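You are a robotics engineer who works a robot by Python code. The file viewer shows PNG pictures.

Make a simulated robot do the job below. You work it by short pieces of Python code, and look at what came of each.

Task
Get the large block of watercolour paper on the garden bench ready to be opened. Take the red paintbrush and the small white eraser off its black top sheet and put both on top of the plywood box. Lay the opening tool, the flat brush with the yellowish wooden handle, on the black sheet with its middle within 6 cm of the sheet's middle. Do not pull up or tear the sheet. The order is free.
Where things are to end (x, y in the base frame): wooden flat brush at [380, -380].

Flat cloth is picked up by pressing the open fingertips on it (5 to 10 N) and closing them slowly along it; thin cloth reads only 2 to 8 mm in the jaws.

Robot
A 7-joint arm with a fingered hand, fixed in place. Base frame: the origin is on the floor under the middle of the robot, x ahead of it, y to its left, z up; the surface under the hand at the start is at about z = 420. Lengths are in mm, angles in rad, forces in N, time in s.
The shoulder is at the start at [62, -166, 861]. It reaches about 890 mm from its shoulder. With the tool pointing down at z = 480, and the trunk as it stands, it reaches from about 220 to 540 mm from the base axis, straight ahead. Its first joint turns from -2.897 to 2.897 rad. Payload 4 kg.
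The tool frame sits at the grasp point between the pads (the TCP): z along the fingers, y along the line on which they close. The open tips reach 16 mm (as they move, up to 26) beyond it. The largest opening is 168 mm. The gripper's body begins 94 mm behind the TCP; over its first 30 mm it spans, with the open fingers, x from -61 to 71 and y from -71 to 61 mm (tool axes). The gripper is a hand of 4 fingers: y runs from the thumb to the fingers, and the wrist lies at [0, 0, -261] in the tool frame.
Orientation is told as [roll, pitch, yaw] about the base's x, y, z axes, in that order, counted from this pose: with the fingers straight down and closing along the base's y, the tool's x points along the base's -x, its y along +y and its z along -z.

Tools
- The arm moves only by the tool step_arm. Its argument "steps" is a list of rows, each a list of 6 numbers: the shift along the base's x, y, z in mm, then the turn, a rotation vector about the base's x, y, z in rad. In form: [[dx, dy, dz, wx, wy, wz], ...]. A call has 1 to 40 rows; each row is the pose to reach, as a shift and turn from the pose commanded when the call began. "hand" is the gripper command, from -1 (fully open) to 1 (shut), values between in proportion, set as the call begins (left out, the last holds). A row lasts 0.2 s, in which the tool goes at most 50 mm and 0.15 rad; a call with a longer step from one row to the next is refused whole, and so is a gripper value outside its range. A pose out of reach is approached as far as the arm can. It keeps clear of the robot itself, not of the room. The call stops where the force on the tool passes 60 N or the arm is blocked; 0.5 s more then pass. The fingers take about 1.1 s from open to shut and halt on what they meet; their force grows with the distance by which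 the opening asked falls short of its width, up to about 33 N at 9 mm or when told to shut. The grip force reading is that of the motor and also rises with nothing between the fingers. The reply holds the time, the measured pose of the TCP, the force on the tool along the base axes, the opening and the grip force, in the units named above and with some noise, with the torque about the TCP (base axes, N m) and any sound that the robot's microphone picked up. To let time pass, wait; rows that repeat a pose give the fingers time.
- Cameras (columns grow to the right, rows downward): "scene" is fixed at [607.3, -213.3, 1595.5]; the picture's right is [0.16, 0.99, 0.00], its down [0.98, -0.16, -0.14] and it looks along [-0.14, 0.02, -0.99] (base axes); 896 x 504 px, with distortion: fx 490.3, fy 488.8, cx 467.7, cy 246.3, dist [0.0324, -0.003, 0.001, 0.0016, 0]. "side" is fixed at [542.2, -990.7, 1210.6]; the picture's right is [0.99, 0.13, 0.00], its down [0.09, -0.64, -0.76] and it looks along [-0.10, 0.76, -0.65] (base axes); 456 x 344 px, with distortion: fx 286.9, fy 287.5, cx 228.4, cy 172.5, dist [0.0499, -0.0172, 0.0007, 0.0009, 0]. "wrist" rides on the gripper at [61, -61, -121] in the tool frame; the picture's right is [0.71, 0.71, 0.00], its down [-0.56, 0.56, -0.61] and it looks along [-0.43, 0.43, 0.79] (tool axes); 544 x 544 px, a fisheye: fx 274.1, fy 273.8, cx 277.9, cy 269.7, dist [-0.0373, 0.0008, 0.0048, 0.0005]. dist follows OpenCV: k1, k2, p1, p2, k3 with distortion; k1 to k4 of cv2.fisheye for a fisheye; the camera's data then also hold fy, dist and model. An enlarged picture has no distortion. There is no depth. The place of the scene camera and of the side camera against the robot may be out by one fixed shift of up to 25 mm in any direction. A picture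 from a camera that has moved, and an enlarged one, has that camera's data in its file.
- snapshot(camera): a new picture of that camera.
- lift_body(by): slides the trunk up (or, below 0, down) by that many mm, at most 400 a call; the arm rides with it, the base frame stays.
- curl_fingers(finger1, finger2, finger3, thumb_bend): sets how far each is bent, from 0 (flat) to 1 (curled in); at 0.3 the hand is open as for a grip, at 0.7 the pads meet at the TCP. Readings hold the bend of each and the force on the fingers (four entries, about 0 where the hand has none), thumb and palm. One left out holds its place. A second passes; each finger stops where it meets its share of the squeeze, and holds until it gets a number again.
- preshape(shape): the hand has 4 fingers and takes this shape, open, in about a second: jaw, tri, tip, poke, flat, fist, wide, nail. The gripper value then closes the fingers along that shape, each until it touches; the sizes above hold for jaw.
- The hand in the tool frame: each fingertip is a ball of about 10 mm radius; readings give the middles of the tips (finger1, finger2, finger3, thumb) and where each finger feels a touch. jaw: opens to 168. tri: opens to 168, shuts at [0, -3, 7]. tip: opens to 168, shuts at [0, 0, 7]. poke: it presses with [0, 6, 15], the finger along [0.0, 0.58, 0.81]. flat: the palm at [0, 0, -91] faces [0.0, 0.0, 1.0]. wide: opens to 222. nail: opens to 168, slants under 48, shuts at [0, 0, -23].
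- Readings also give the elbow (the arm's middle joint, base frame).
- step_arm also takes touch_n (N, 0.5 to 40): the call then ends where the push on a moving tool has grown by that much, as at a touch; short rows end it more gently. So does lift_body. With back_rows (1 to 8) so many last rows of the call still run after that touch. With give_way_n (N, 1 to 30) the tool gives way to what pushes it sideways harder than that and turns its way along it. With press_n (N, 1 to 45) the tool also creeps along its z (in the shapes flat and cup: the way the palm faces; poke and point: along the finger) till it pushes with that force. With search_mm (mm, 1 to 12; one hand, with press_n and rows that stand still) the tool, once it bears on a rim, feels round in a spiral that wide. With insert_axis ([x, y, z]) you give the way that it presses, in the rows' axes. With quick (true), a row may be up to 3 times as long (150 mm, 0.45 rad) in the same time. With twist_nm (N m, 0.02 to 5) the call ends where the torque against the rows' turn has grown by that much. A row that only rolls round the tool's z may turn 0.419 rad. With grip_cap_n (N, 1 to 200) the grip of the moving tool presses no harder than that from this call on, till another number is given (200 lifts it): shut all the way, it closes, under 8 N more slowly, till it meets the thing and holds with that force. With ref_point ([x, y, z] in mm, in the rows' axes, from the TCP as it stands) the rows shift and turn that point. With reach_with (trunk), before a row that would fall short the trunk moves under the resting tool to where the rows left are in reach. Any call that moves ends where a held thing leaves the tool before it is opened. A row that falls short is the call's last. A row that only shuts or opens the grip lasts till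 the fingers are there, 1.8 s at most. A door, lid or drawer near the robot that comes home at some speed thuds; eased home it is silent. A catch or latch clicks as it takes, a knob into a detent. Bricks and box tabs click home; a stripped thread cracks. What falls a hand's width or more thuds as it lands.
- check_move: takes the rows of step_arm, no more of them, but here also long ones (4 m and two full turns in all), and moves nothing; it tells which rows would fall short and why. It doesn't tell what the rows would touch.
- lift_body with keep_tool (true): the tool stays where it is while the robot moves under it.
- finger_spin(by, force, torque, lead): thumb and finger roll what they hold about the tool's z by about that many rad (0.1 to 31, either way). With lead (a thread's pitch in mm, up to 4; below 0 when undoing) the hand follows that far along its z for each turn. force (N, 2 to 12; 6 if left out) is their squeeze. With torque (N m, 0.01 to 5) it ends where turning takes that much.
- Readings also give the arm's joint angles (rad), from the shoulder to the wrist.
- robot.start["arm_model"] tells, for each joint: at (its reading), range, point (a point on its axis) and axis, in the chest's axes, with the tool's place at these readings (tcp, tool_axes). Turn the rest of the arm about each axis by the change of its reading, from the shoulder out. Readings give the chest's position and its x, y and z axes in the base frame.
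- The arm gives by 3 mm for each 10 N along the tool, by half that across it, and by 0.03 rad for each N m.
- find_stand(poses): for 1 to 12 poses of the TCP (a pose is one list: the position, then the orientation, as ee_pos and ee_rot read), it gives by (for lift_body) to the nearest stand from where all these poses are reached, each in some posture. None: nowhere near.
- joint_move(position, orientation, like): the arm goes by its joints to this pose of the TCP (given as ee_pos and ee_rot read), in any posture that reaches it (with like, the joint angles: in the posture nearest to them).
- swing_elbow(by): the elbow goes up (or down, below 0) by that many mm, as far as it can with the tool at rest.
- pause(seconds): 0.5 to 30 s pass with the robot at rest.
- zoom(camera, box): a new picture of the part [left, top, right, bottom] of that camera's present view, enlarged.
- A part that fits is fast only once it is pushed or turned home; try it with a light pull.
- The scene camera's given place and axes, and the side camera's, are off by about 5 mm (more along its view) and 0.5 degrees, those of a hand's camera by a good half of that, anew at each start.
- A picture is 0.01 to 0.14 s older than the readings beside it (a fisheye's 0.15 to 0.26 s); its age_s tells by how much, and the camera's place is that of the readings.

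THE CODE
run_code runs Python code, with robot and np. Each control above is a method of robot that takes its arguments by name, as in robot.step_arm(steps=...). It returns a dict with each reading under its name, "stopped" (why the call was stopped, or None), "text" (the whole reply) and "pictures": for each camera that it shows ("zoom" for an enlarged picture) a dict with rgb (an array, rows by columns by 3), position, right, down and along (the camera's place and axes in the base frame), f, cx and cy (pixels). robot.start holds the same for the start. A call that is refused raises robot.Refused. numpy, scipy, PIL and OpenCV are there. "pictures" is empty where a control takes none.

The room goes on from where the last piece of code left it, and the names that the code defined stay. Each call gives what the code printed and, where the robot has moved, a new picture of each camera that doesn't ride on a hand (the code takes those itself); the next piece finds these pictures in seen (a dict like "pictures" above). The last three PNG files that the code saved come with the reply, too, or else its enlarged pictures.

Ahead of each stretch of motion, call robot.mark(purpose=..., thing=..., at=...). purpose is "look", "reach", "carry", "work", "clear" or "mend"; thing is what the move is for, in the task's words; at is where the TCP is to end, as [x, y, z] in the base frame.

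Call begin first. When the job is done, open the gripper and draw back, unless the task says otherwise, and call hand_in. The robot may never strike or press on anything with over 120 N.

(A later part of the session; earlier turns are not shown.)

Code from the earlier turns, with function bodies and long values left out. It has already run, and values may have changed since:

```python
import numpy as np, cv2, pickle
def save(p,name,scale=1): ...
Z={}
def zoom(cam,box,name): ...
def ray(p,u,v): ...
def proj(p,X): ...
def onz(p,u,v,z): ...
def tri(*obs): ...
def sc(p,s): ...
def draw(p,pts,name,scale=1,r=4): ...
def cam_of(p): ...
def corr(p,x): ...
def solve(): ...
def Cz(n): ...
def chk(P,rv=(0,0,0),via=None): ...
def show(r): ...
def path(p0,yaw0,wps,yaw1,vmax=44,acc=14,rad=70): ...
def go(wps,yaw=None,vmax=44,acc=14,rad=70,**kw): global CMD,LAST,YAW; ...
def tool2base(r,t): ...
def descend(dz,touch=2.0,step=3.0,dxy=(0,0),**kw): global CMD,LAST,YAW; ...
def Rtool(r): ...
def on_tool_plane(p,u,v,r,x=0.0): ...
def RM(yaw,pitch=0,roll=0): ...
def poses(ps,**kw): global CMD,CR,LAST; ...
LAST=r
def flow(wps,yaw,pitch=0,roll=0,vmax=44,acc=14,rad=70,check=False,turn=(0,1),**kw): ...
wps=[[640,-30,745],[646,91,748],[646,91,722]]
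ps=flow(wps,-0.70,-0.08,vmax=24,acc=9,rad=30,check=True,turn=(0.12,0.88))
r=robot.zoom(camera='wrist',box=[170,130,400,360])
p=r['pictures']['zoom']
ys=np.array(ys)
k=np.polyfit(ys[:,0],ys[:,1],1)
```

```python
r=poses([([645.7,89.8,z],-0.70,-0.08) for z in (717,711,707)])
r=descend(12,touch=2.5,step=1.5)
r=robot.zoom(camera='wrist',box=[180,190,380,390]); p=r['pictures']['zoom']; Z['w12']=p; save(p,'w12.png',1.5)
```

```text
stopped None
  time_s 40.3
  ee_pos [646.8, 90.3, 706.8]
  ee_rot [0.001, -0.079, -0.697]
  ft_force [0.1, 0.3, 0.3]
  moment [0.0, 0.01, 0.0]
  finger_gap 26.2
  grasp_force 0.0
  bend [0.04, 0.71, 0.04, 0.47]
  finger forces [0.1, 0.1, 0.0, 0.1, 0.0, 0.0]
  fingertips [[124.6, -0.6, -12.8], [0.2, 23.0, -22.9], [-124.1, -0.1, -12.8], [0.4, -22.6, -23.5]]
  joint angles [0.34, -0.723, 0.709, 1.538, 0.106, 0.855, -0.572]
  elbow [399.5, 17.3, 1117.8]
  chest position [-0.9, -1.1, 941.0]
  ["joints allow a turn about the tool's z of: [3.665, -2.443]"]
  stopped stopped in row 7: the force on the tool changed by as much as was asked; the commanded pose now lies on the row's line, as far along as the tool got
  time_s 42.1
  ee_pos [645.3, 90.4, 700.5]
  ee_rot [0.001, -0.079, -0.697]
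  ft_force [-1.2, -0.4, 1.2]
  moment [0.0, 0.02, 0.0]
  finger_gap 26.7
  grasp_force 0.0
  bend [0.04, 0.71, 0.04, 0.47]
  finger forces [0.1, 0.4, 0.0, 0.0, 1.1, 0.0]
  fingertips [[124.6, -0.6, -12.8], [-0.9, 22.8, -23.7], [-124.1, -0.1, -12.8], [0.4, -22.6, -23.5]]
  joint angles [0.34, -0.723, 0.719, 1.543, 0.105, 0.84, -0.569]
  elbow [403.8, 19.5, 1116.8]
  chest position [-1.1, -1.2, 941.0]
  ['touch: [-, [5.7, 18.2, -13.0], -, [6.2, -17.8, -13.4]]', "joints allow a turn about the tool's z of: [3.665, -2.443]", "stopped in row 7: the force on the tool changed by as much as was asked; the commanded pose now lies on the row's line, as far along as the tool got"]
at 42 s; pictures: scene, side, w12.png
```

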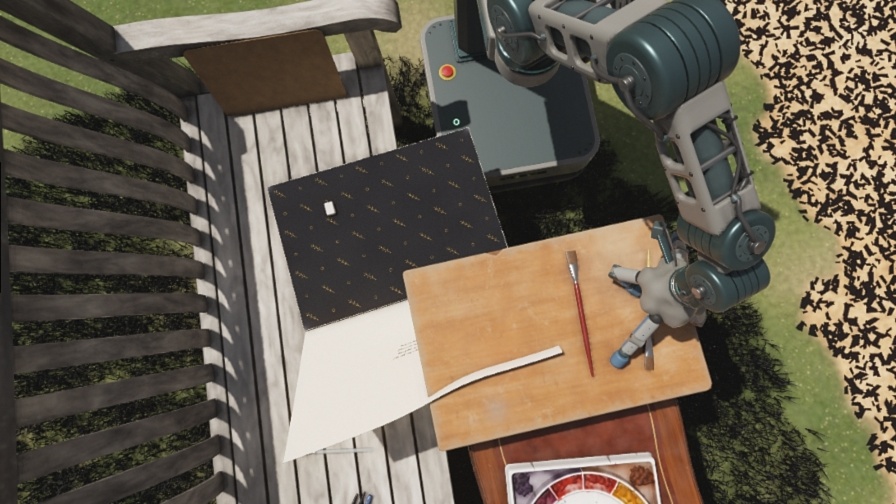

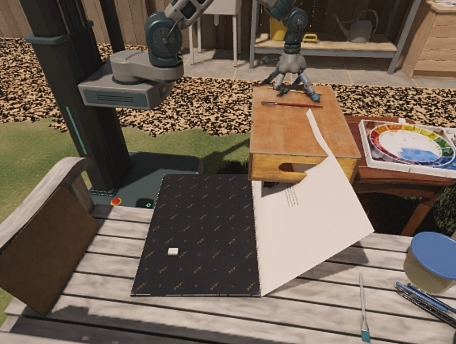

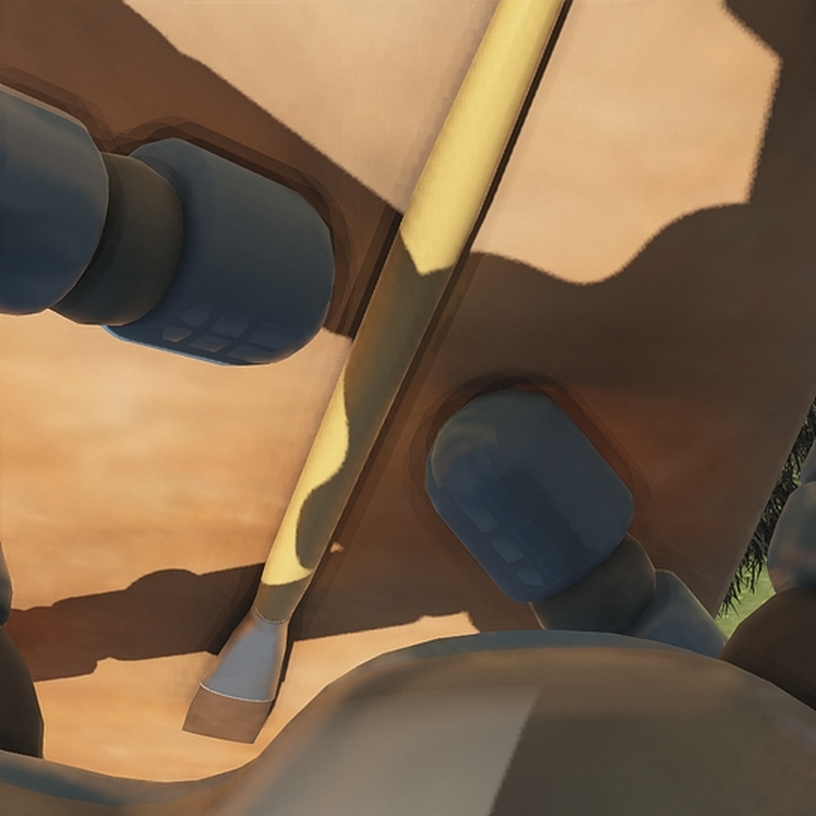

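```python
r=robot.step_arm(steps=[[0,0,0,0,0,0]]*3,hand=1.0,grip_cap_n=5,press_n=2.5); LAST=r; show(r)
r=robot.snapshot(camera='wrist'); Z['W10']=r['pictures']['wrist']; save(Z['W10'],'w.png',1.5)
```

```text
stopped None
  time_s 44.1
  ee_pos [645.9, 90.8, 700.0]
  ee_rot [0.003, -0.086, -0.702]
  ft_force [-1.3, 1.7, 6.6]
  moment [-0.11, -0.13, -0.12]
  finger_gap 4.9
  grasp_force 4.7
  bend [0.11, 0.77, 0.09, 0.57]
  finger forces [3.3, 1.7, 3.5, 0.0, 1.7, 0.0]
  fingertips [[117.5, 0.8, -7.5], [0.2, 11.2, -25.3], [-119.8, 0.5, -8.3], [-0.1, -11.8, -25.2]]
  joint angles [0.337, -0.726, 0.717, 1.545, 0.112, 0.836, -0.565]
  elbow [398.7, 20.5, 1113.2]
  chest position [-1.4, -1.1, 941.0]
  ['mean force: [-0.39, 1.16, 4.34]', 'touch: [[100.8, -5.1, -21.8], [-5.0, 4.6, -16.2], [-119.8, 0.0, -2.4], [4.5, -4.7, -17.1]]', "joints allow a turn about the tool's z of: [3.665, -2.443]"]
at 44 s; pictures: scene, side, w.png
```

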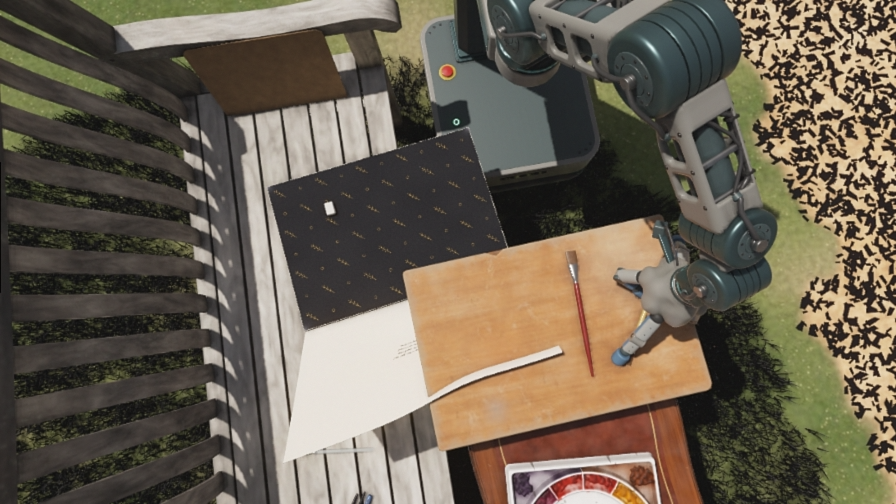

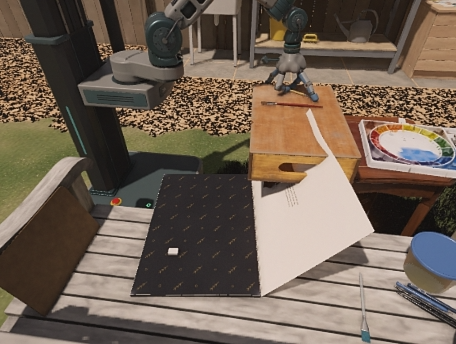

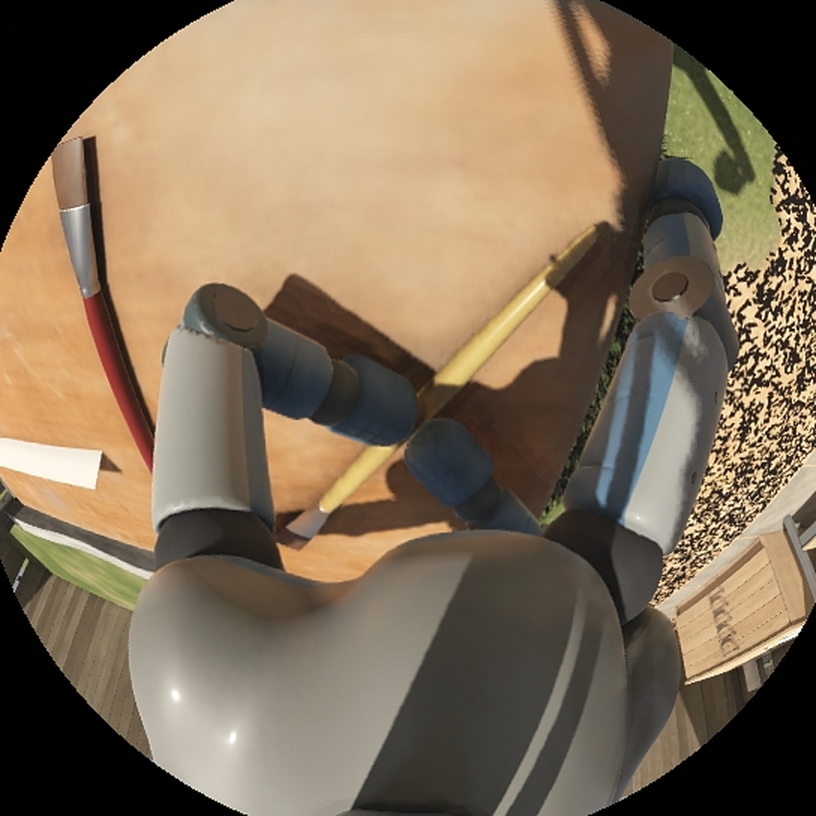

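```python
robot.mark(purpose='carry',thing='wooden flat brush',at=[362,-380,430])
CMD=np.array([645.7,89.8,699.0])
r=poses([([645.7,89.8,699+d],-0.70,-0.08) for d in (3,8,15,23,31,38,42)])
r=robot.snapshot(camera='wrist'); Z['W11']=r['pictures']['wrist']; save(Z['W11'],'w.png',1.5)
zoom('side',[240,40,350,123],'s17'); save(Z['s17'],'s17.png',2.2)
```

```text
stopped None
  time_s 46.0
  ee_pos [647.7, 89.0, 739.1]
  ee_rot [0.001, -0.08, -0.697]
  ft_force [-1.1, 0.4, 0.6]
  moment [0.03, -0.01, -0.01]
  finger_gap 3.2
  grasp_force 3.6
  bend [0.19, 0.77, 0.19, 0.57]
  finger forces [0.2, 1.4, 0.0, 0.0, 1.5, 0.0]
  fingertips [[107.8, 0.0, -0.7], [0.7, 11.4, -23.8], [-107.8, -0.2, -0.2], [0.4, -9.7, -23.3]]
  joint angles [0.33, -0.709, 0.641, 1.52, 0.117, 0.937, -0.59]
  elbow [391.5, 14.4, 1132.0]
  chest position [-0.9, -1.2, 941.0]
  ['touch: [-, [-5.9, 4.9, -15.6], -, [5.0, -4.8, -14.3]]', "joints allow a turn about the tool's z of: [3.665, -2.443]"]
s17 {'position': array([ 542.2, -990.7, 1210.6]), 'right': array([1. , 0.1, 0. ]), 'down': array([ 0.1, -0.6, -0.8]), 'along': array([-0.1,  0.8, -0.6]), 'f': 1201.2, 'cx': -47.9, 'cy': 550.2, 'age_s': 0.062, 'rgb': (347, 456, 3)}
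at 46 s; pictures: scene, side, w.png, s17.png
```

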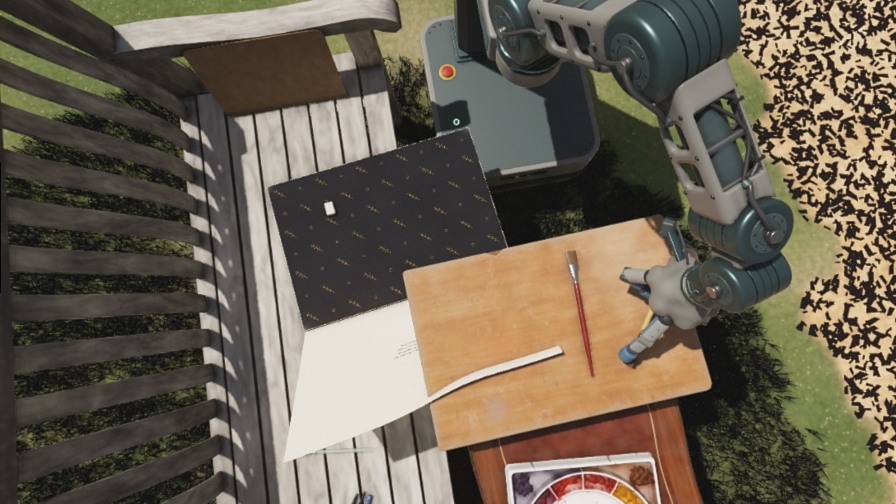

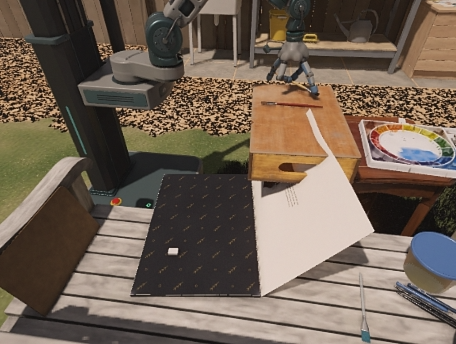

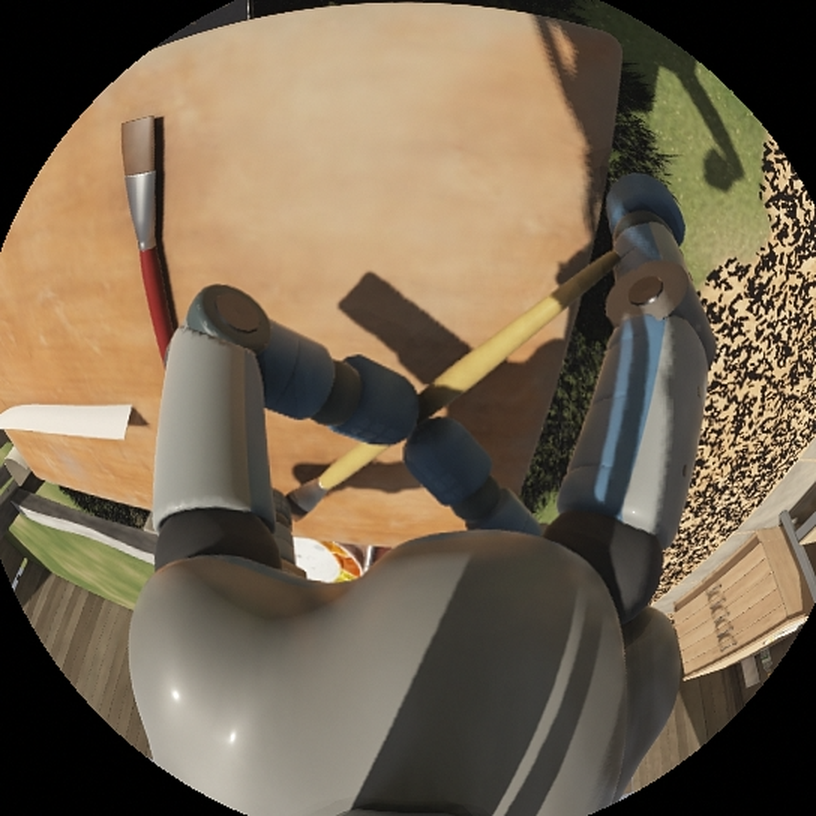

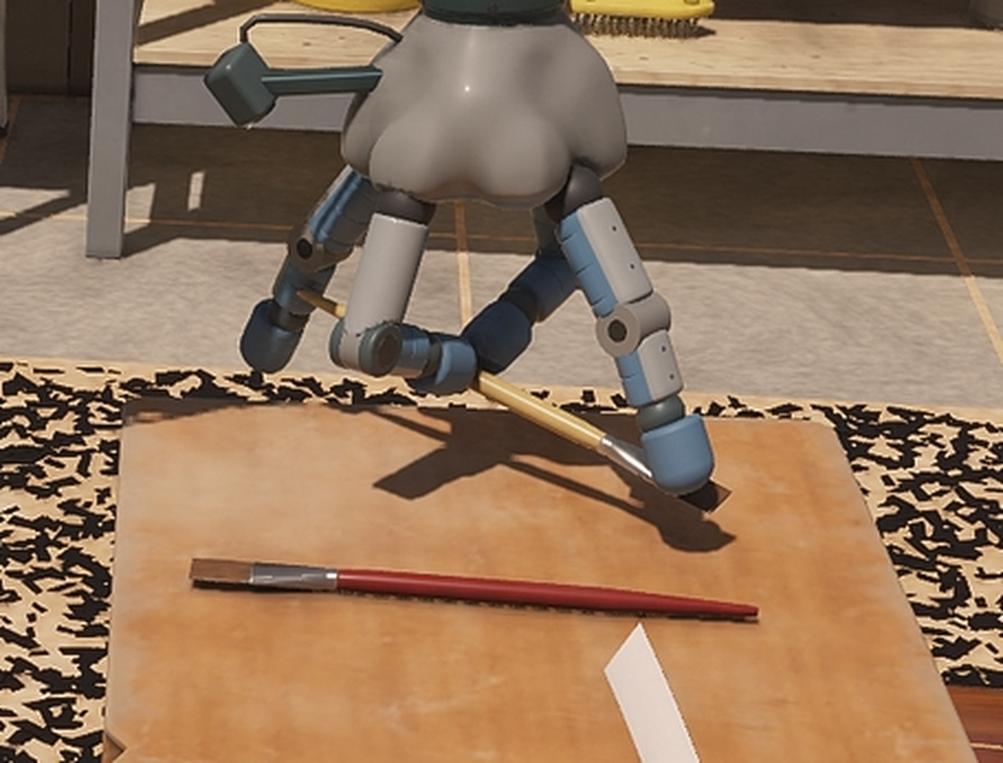

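```python
r=robot.zoom(camera='wrist',box=[170,140,440,380]); p=r['pictures']['zoom']; Z['w13']=p; save(p,'w13.png',1.5)
r=robot.pause(seconds=0.7); LAST=r; show(r)
r=robot.zoom(camera='wrist',box=[170,140,440,380]); p=r['pictures']['zoom']; Z['w14']=p; save(p,'w14.png',1.5)
zoom('side',[240,40,350,123],'s18'); save(Z['s18'],'s18.png',2.2)
```

```text
stopped None
  time_s 46.7
  ee_pos [647.5, 89.1, 738.8]
  ee_rot [0.0, -0.078, -0.697]
  ft_force [0.1, 0.6, -0.3]
  moment [0.01, 0.01, 0.01]
  finger_gap 3.2
  grasp_force 3.4
  bend [0.17, 0.77, 0.18, 0.57]
  finger forces [0.4, 1.6, 0.1, 0.0, 2.3, 0.0]
  fingertips [[109.8, -0.1, -0.9], [0.7, 11.4, -23.8], [-108.0, 0.1, -1.1], [0.4, -9.7, -23.3]]
  joint angles [0.33, -0.709, 0.642, 1.52, 0.119, 0.937, -0.59]
  elbow [391.5, 14.4, 1132.0]
  chest position [-0.9, -1.2, 941.0]
  ['mean force: [-0.09, 0.22, 0.0]', 'touch: [[83.5, -8.9, -33.8], [-6.0, 5.4, -15.6], -, [4.6, -5.5, -14.9]]']
s18 {'position': array([ 542.2, -990.7, 1210.6]), 'right': array([1. , 0.1, 0. ]), 'down': array([ 0.1, -0.6, -0.8]), 'along': array([-0.1,  0.8, -0.6]), 'f': 1201.2, 'cx': -47.9, 'cy': 550.2, 'age_s': 0.098, 'rgb': (347, 456, 3)}
at 47 s; pictures: scene, side, w13.png, w14.png, s18.png
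```

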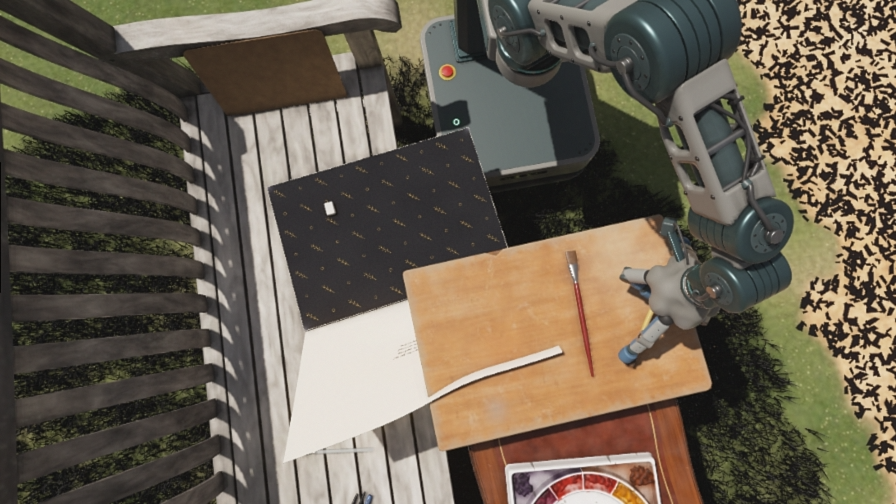

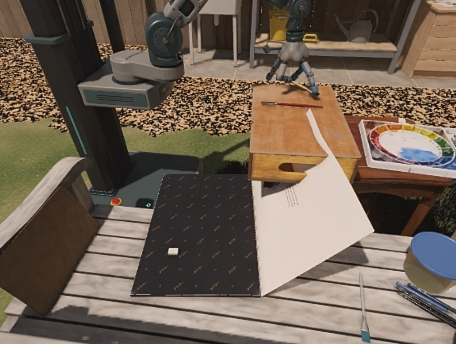

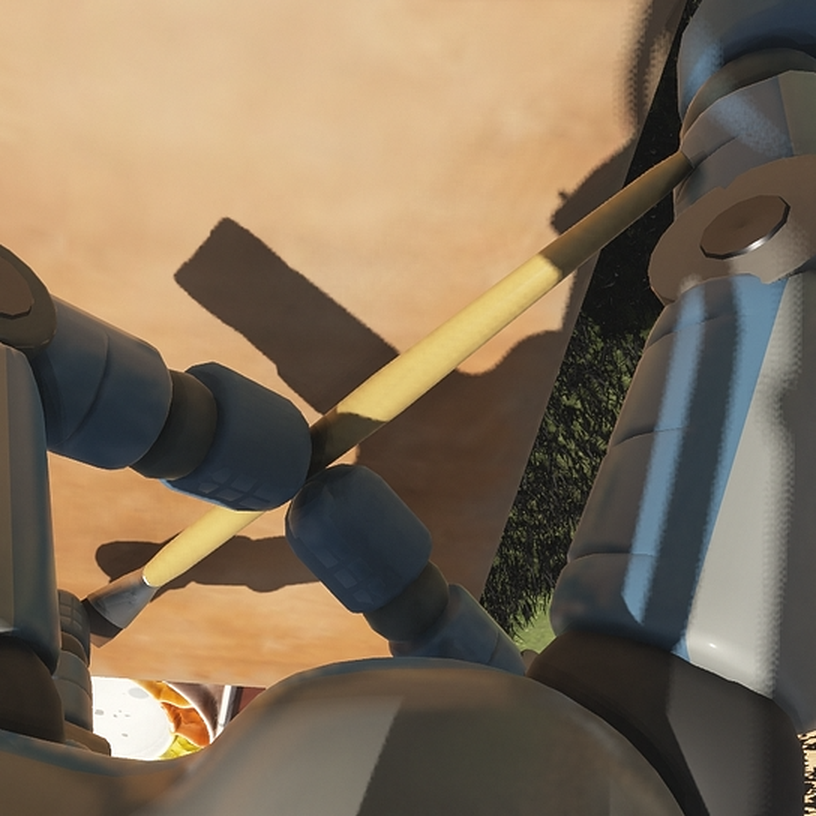

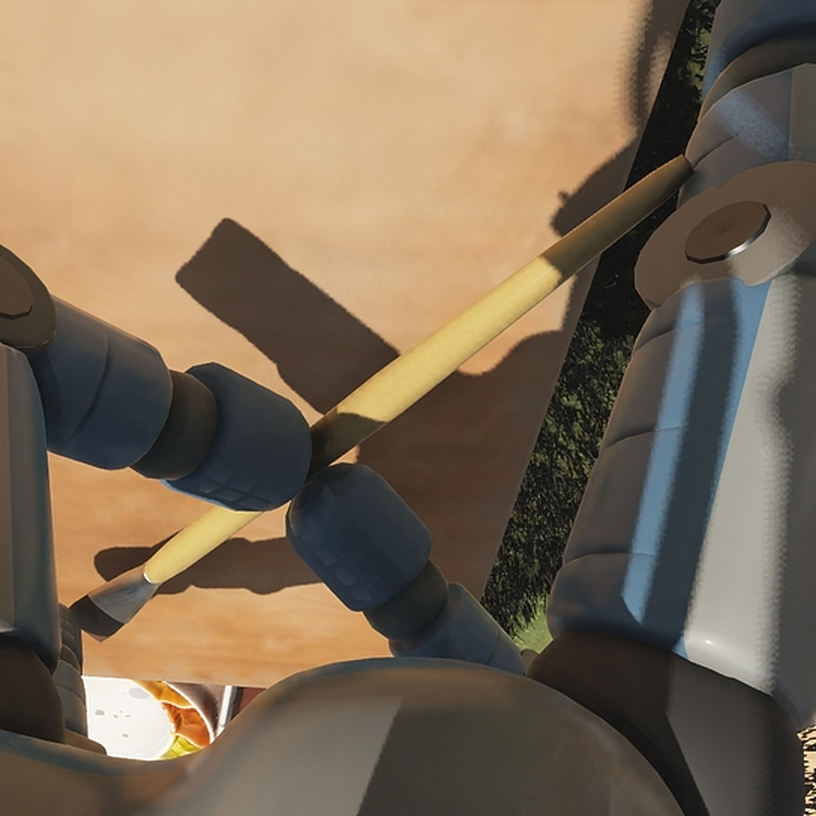

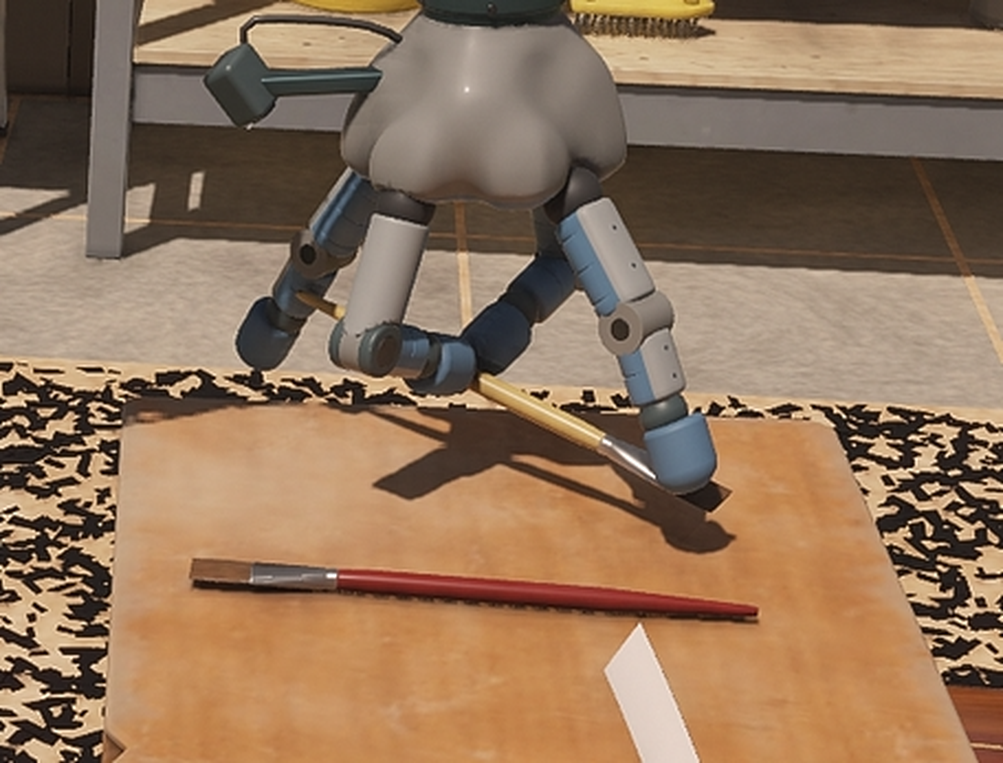

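```python
robot.mark(purpose='carry',thing='wooden flat brush',at=[360,-382,436])
wps=[[630,30,778],[580,-130,780],[360,-382,780],[360,-382,462]]
ps=flow(wps,0.0,0.0,vmax=34,acc=7,rad=80,check=True,turn=(0.05,0.7))
for p in ps: print(p[0],round(p[1],2),end='; ')
```

```text
30 every row is in reach
fingertips at the last pose, as now bent (base frame): [[251.0, -382.0, 463.0], [361.0, -371.0, 486.0], [469.0, -382.0, 463.0], [361.0, -392.0, 486.0]]
[644.6  85.8 743.5] -0.7; [642.1  76.  749.5] -0.7; [637.8  60.  758. ] -0.7; [631.3  37.  766.9] -0.68; [622.4   6.7 774.2] -0.64; [612.7 -25.1 778.1] -0.59; [602.8 -57.1 779.1] -0.55; [591.1 -88.5 779.4] -0.51; [ 576.7 -118.8  779.7] -0.47; [ 559.7 -147.6  779.9] -0.43; [ 540.2 -174.8  780. ] -0.38; [ 518.5 -200.4  780. ] -0.34; [ 496.5 -225.7  780. ] -0.3; [ 474.4 -250.9  780. ] -0.26; [ 452.4 -276.2  780. ] -0.21; [ 430.4 -301.4  780. ] -0.17; [ 408.3 -326.7  779.9] -0.13; [ 386.8 -351.3  773.4] -0.09; [ 369.5 -371.2  753.4] -0.05; [ 361.3 -380.6  722.6] -0.01; [ 360.  -382.   689.2] 0.0; [ 360.  -382.   655.7] 0.0; [ 360.  -382.   622.2] 0.0; [ 360.  -382.   588.7] 0.0; [ 360.  -382.   555.2] 0.0; [ 360.  -382.   522.7] 0.0; [ 360.  -382.   497.2] 0.0; [ 360.  -382.   478.6] 0.0; [ 360.  -382.   466.8] 0.0; [ 360. -382.  462.] 0.0;
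at 47 s; pictures: scene, side
```

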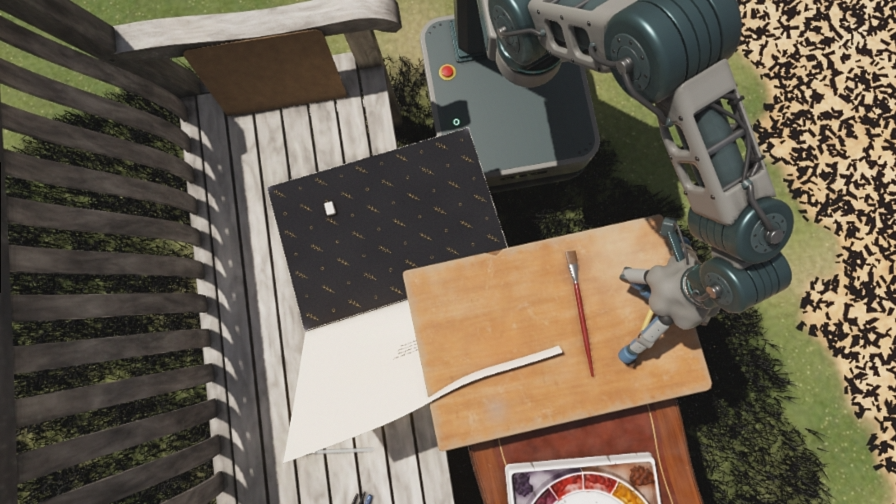

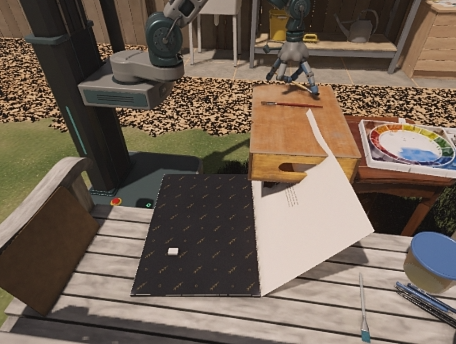

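```python
r=flow(wps,0.0,0.0,vmax=34,acc=7,rad=80,turn=(0.05,0.7))
r=robot.snapshot(camera='wrist'); Z['W12']=r['pictures']['wrist']; save(Z['W12'],'w.png',1.5)
zoom('side',[150,165,270,255],'s19'); save(Z['s19'],'s19.png',2.2)
```

```text
stopped None
  time_s 53.1
  ee_pos [360.3, -382.1, 463.0]
  ee_rot [0.002, 0.006, -0.001]
  ft_force [0.2, 0.4, 0.1]
  moment [0.02, 0.03, 0.01]
  finger_gap 1.9
  grasp_force 4.9
  bend [0.15, 0.77, 0.23, 0.58]
  finger forces [0.8, 3.6, 0.1, 0.0, 4.3, 0.0]
  fingertips [[112.1, 0.0, -2.5], [-0.2, 10.7, -23.2], [-102.2, -0.5, 3.5], [0.4, -9.7, -23.3]]
  joint angles [1.286, -0.569, 1.21, 1.773, 0.002, 0.164, -2.29]
  elbow [301.1, -328.7, 1002.0]
  chest position [-0.9, -1.3, 941.0]
  ['touch: [[83.2, -8.8, -35.6], [-4.8, 5.7, -13.8], -, [5.3, -4.3, -14.4]]', "joints allow a turn about the tool's z of: [5.76, -0.698]"]
s19 {'position': array([ 542.2, -990.7, 1210.6]), 'right': array([1. , 0.1, 0. ]), 'down': array([ 0.1, -0.6, -0.8]), 'along': array([-0.1,  0.8, -0.6]), 'f': 1092.8, 'cx': 297.7, 'cy': 31.5, 'age_s': 0.056, 'rgb': (347, 456, 3)}
at 53 s; pictures: scene, side, w.png, s19.png
```

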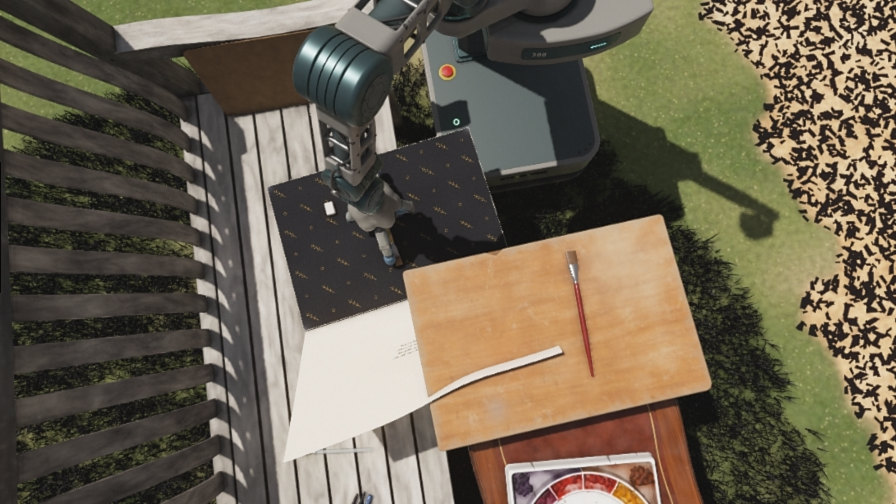

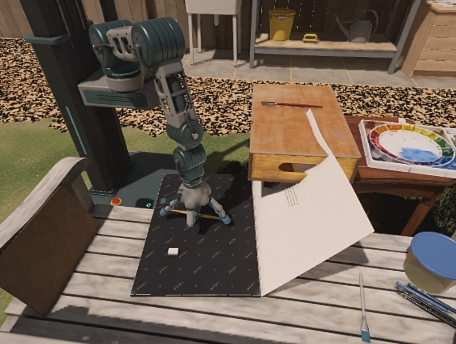

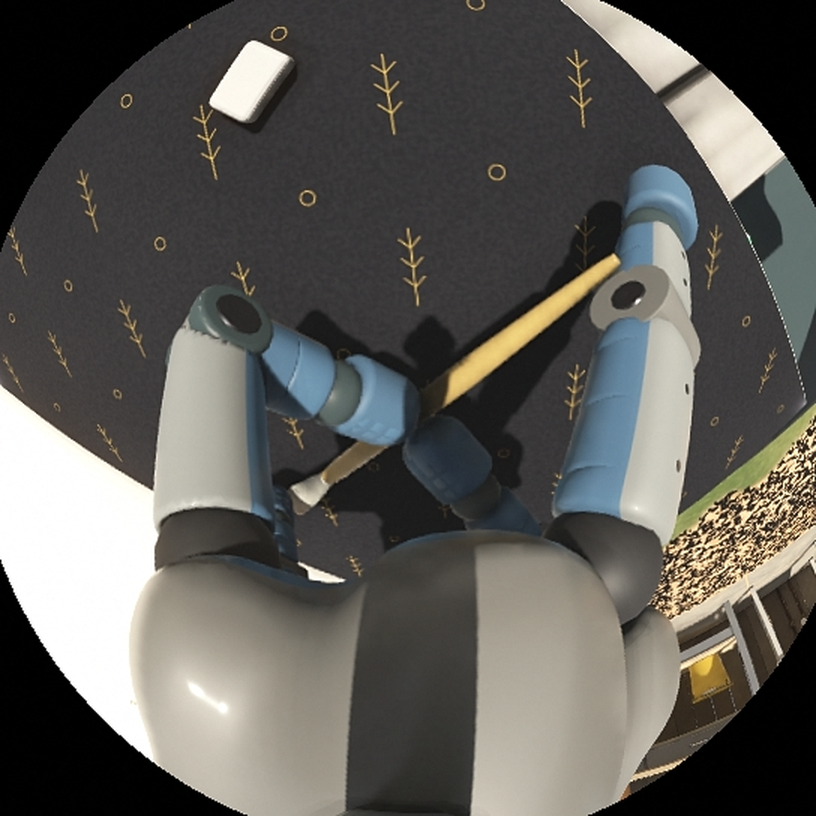

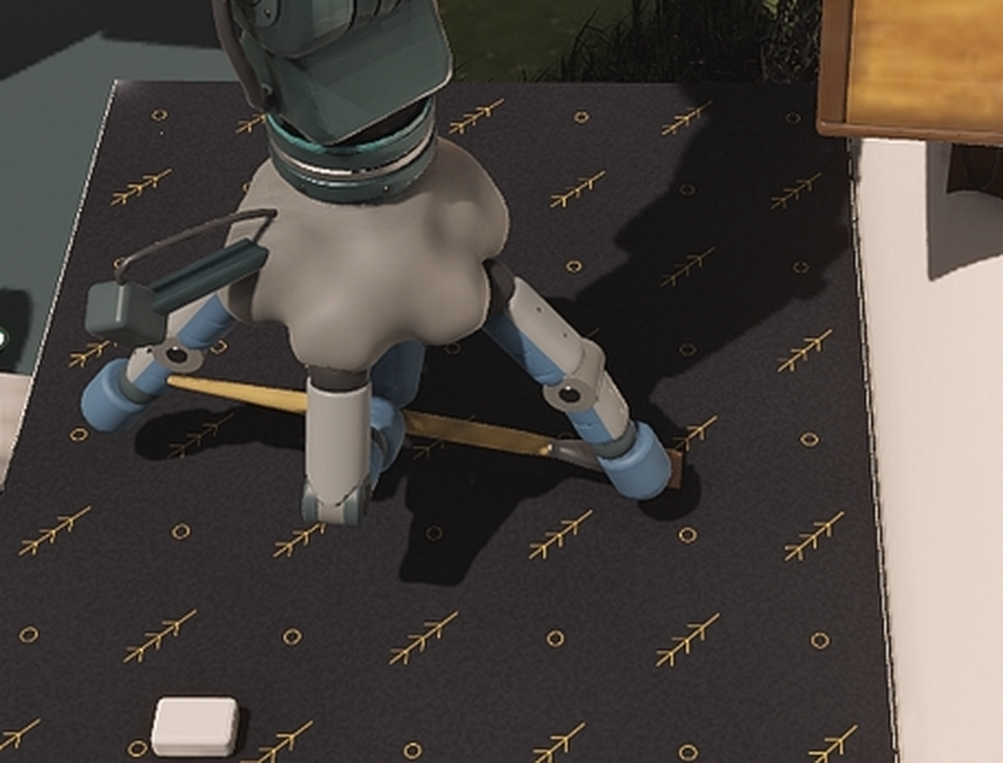

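```python
r=descend(12,touch=2.5,step=3,grip_cap_n=3)
if r['stopped'] is None:
    r=descend(24,touch=2.5,step=2.0,grip_cap_n=1.5)
r=robot.snapshot(camera='wrist'); Z['W13']=r['pictures']['wrist']; save(Z['W13'],'w.png',1.5)
zoom('side',[150,165,270,255],'s20'); save(Z['s20'],'s20.png',2.2)
```

```text
stopped None
  time_s 54.4
  ee_pos [361.5, -382.6, 448.7]
  ee_rot [0.001, 0.004, -0.001]
  ft_force [-0.1, -0.5, -0.2]
  moment [0.01, 0.02, 0.02]
  finger_gap 1.9
  grasp_force 3.5
  bend [0.12, 0.77, 0.17, 0.58]
  finger forces [0.3, 2.6, 0.1, 0.0, 2.9, 0.1]
  fingertips [[115.9, 0.6, -5.1], [-0.2, 10.7, -23.2], [-110.6, 0.3, -2.3], [0.4, -9.7, -23.3]]
  joint angles [1.278, -0.559, 1.258, 1.733, 0.002, 0.155, -2.29]
  elbow [301.9, -331.8, 986.0]
  chest position [-1.0, -1.3, 941.0]
  ['touch: [-, [-4.5, 5.6, -14.3], -, [6.5, -3.6, -15.2]]', "joints allow a turn about the tool's z of: [5.585, -0.698]"]
  stopped stopped in row 10: the force on the tool changed by as much as was asked; the commanded pose now lies on the row's line, as far along as the tool got
  time_s 57.0
  ee_pos [360.1, -381.4, 434.9]
  ee_rot [0.002, -0.001, 0.002]
  ft_force [-0.3, -0.7, 0.8]
  moment [0.01, -0.06, -0.01]
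  finger_gap 1.4
  grasp_force 1.1
  bend [0.1, 0.77, 0.09, 0.58]
  finger forces [0.0, 0.5, 0.6, 0.0, 0.4, 0.0]
  fingertips [[116.9, 0.3, -7.4], [-0.2, 9.7, -23.7], [-119.4, -0.4, -9.0], [-0.4, -8.7, -22.7]]
  joint angles [1.274, -0.55, 1.309, 1.695, 0.0, 0.138, -2.295]
  elbow [303.9, -334.7, 975.8]
  chest position [-1.0, -1.3, 941.0]
  ['touch: [-, [3.0, 5.1, -14.7], [-118.1, -0.2, 0.2], [2.8, -3.4, -13.9]]', "joints allow a turn about the tool's z of: [5.76, -0.698]", "stopped in row 10: the force on the tool changed by as much as was asked; the commanded pose now lies on the row's line, as far along as the tool got"]
s20 {'position': array([ 542.2, -990.7, 1210.6]), 'right': array([1. , 0.1, 0. ]), 'down': array([ 0.1, -0.6, -0.8]), 'along': array([-0.1,  0.8, -0.6]), 'f': 1092.8, 'cx': 297.7, 'cy': 31.5, 'age_s': 0.064, 'rgb': (347, 456, 3)}
at 57 s; pictures: scene, side, w.png, s20.png
```

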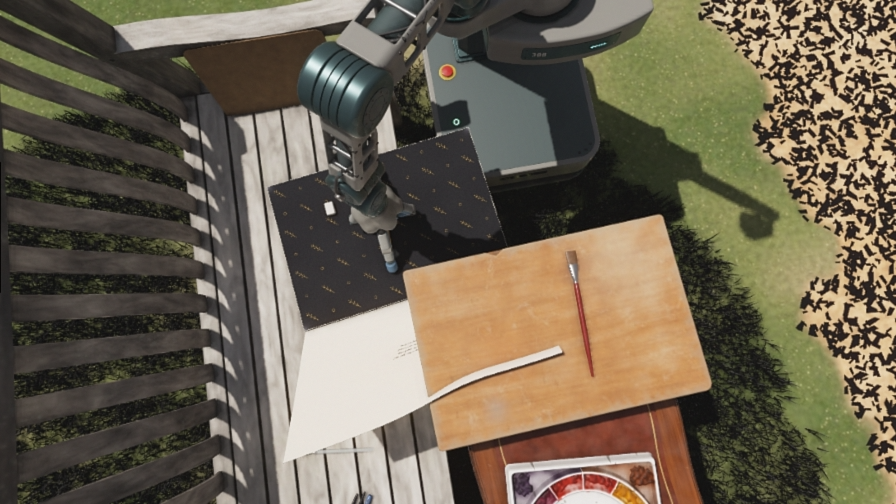

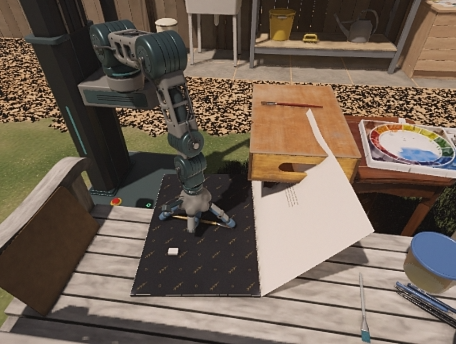

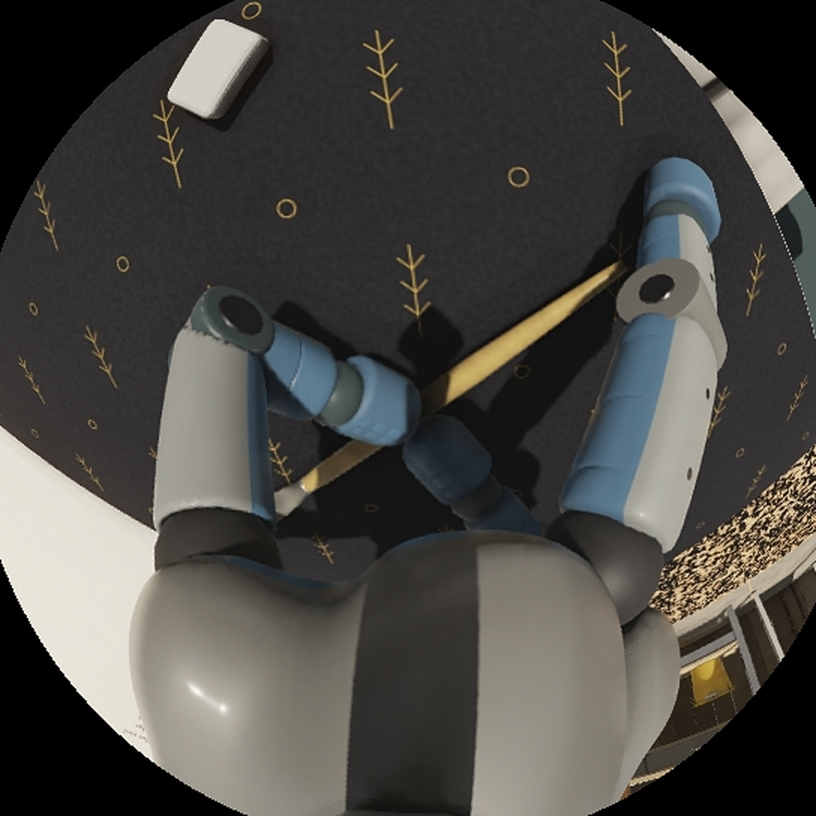

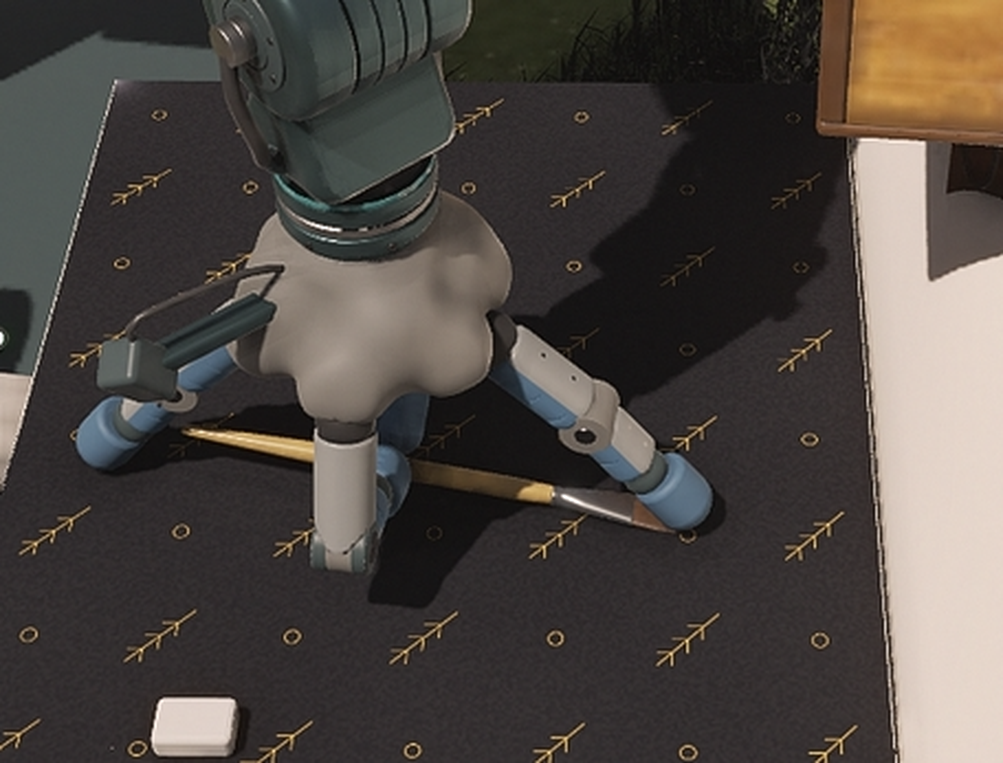

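```python
robot.mark(purpose='clear',thing='wooden flat brush',at=[360,-382,435])
r=robot.step_arm(steps=[[0,0,0,0,0,0]],hand=0.64); LAST=r; show(r)
r=robot.snapshot(camera='wrist'); Z['W14']=r['pictures']['wrist']; save(Z['W14'],'w.png',1.5)
r=robot.zoom(camera='wrist',box=[100,0,200,100]); p=r['pictures']['zoom']; Z['w15']=p; save(p,'w15.png',1.5)
zoom('side',[150,165,270,255],'s21'); save(Z['s21'],'s21.png',2.2)
for a,b in [((371,180),(272,405)),((411,333),(553,410)),((513,300),(583,243)),((473,150),(303,243))]:
    print('er',tri((Cz('z6'),*a),(Cz('s5'),*sc(b,2))))
print('sheet near edge',onz(Cz('z1'),180,171,433),onz(Cz('z1'),619,38,433))
```

```text
stopped None
  time_s 57.9
  ee_pos [360.1, -381.4, 434.8]
  ee_rot [0.002, 0.001, 0.002]
  ft_force [1.0, -0.1, -0.3]
  moment [0.0, -0.01, 0.04]
  finger_gap 30.4
  grasp_force 0.0
  bend [0.05, 0.71, 0.04, 0.45]
  finger forces [0.1, 0.0, 0.1, 0.0, 0.0, 0.1]
  fingertips [[124.4, 0.2, -11.6], [-0.1, 24.0, -23.8], [-123.3, -0.1, -13.2], [-0.1, -24.5, -22.4]]
  joint angles [1.274, -0.55, 1.311, 1.695, 0.0, 0.14, -2.295]
  elbow [303.9, -334.7, 975.8]
  chest position [-1.0, -1.3, 941.0]
  ['mean force: [-0.17, -0.16, 0.22]', "joints allow a turn about the tool's z of: [5.76, -0.698]"]
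s21 {'position': array([ 542.2, -990.7, 1210.6]), 'right': array([1. , 0.1, 0. ]), 'down': array([ 0.1, -0.6, -0.8]), 'along': array([-0.1,  0.8, -0.6]), 'f': 1092.8, 'cx': 297.7, 'cy': 31.5, 'age_s': 0.084, 'rgb': (347, 456, 3)}
er (array([ 302.2, -517.3,  442.1]), [0.2189383618782271, 0.2189383618781691])
er (array([ 330.9, -514.1,  442.1]), [0.12188738807263785, 0.12188738807269119])
er (array([ 328.6, -494.9,  443.2]), [0.13746563799539693, 0.13746563799541275])
er (array([ 299.9, -498.4,  442.6]), [0.11661125789482461, 0.11661125789483634])
sheet near edge [ 237.2 -647.6  433. ] [ 171.1 -144.9  433. ]
at 58 s; pictures: scene, side, w.png, w15.png, s21.png
```

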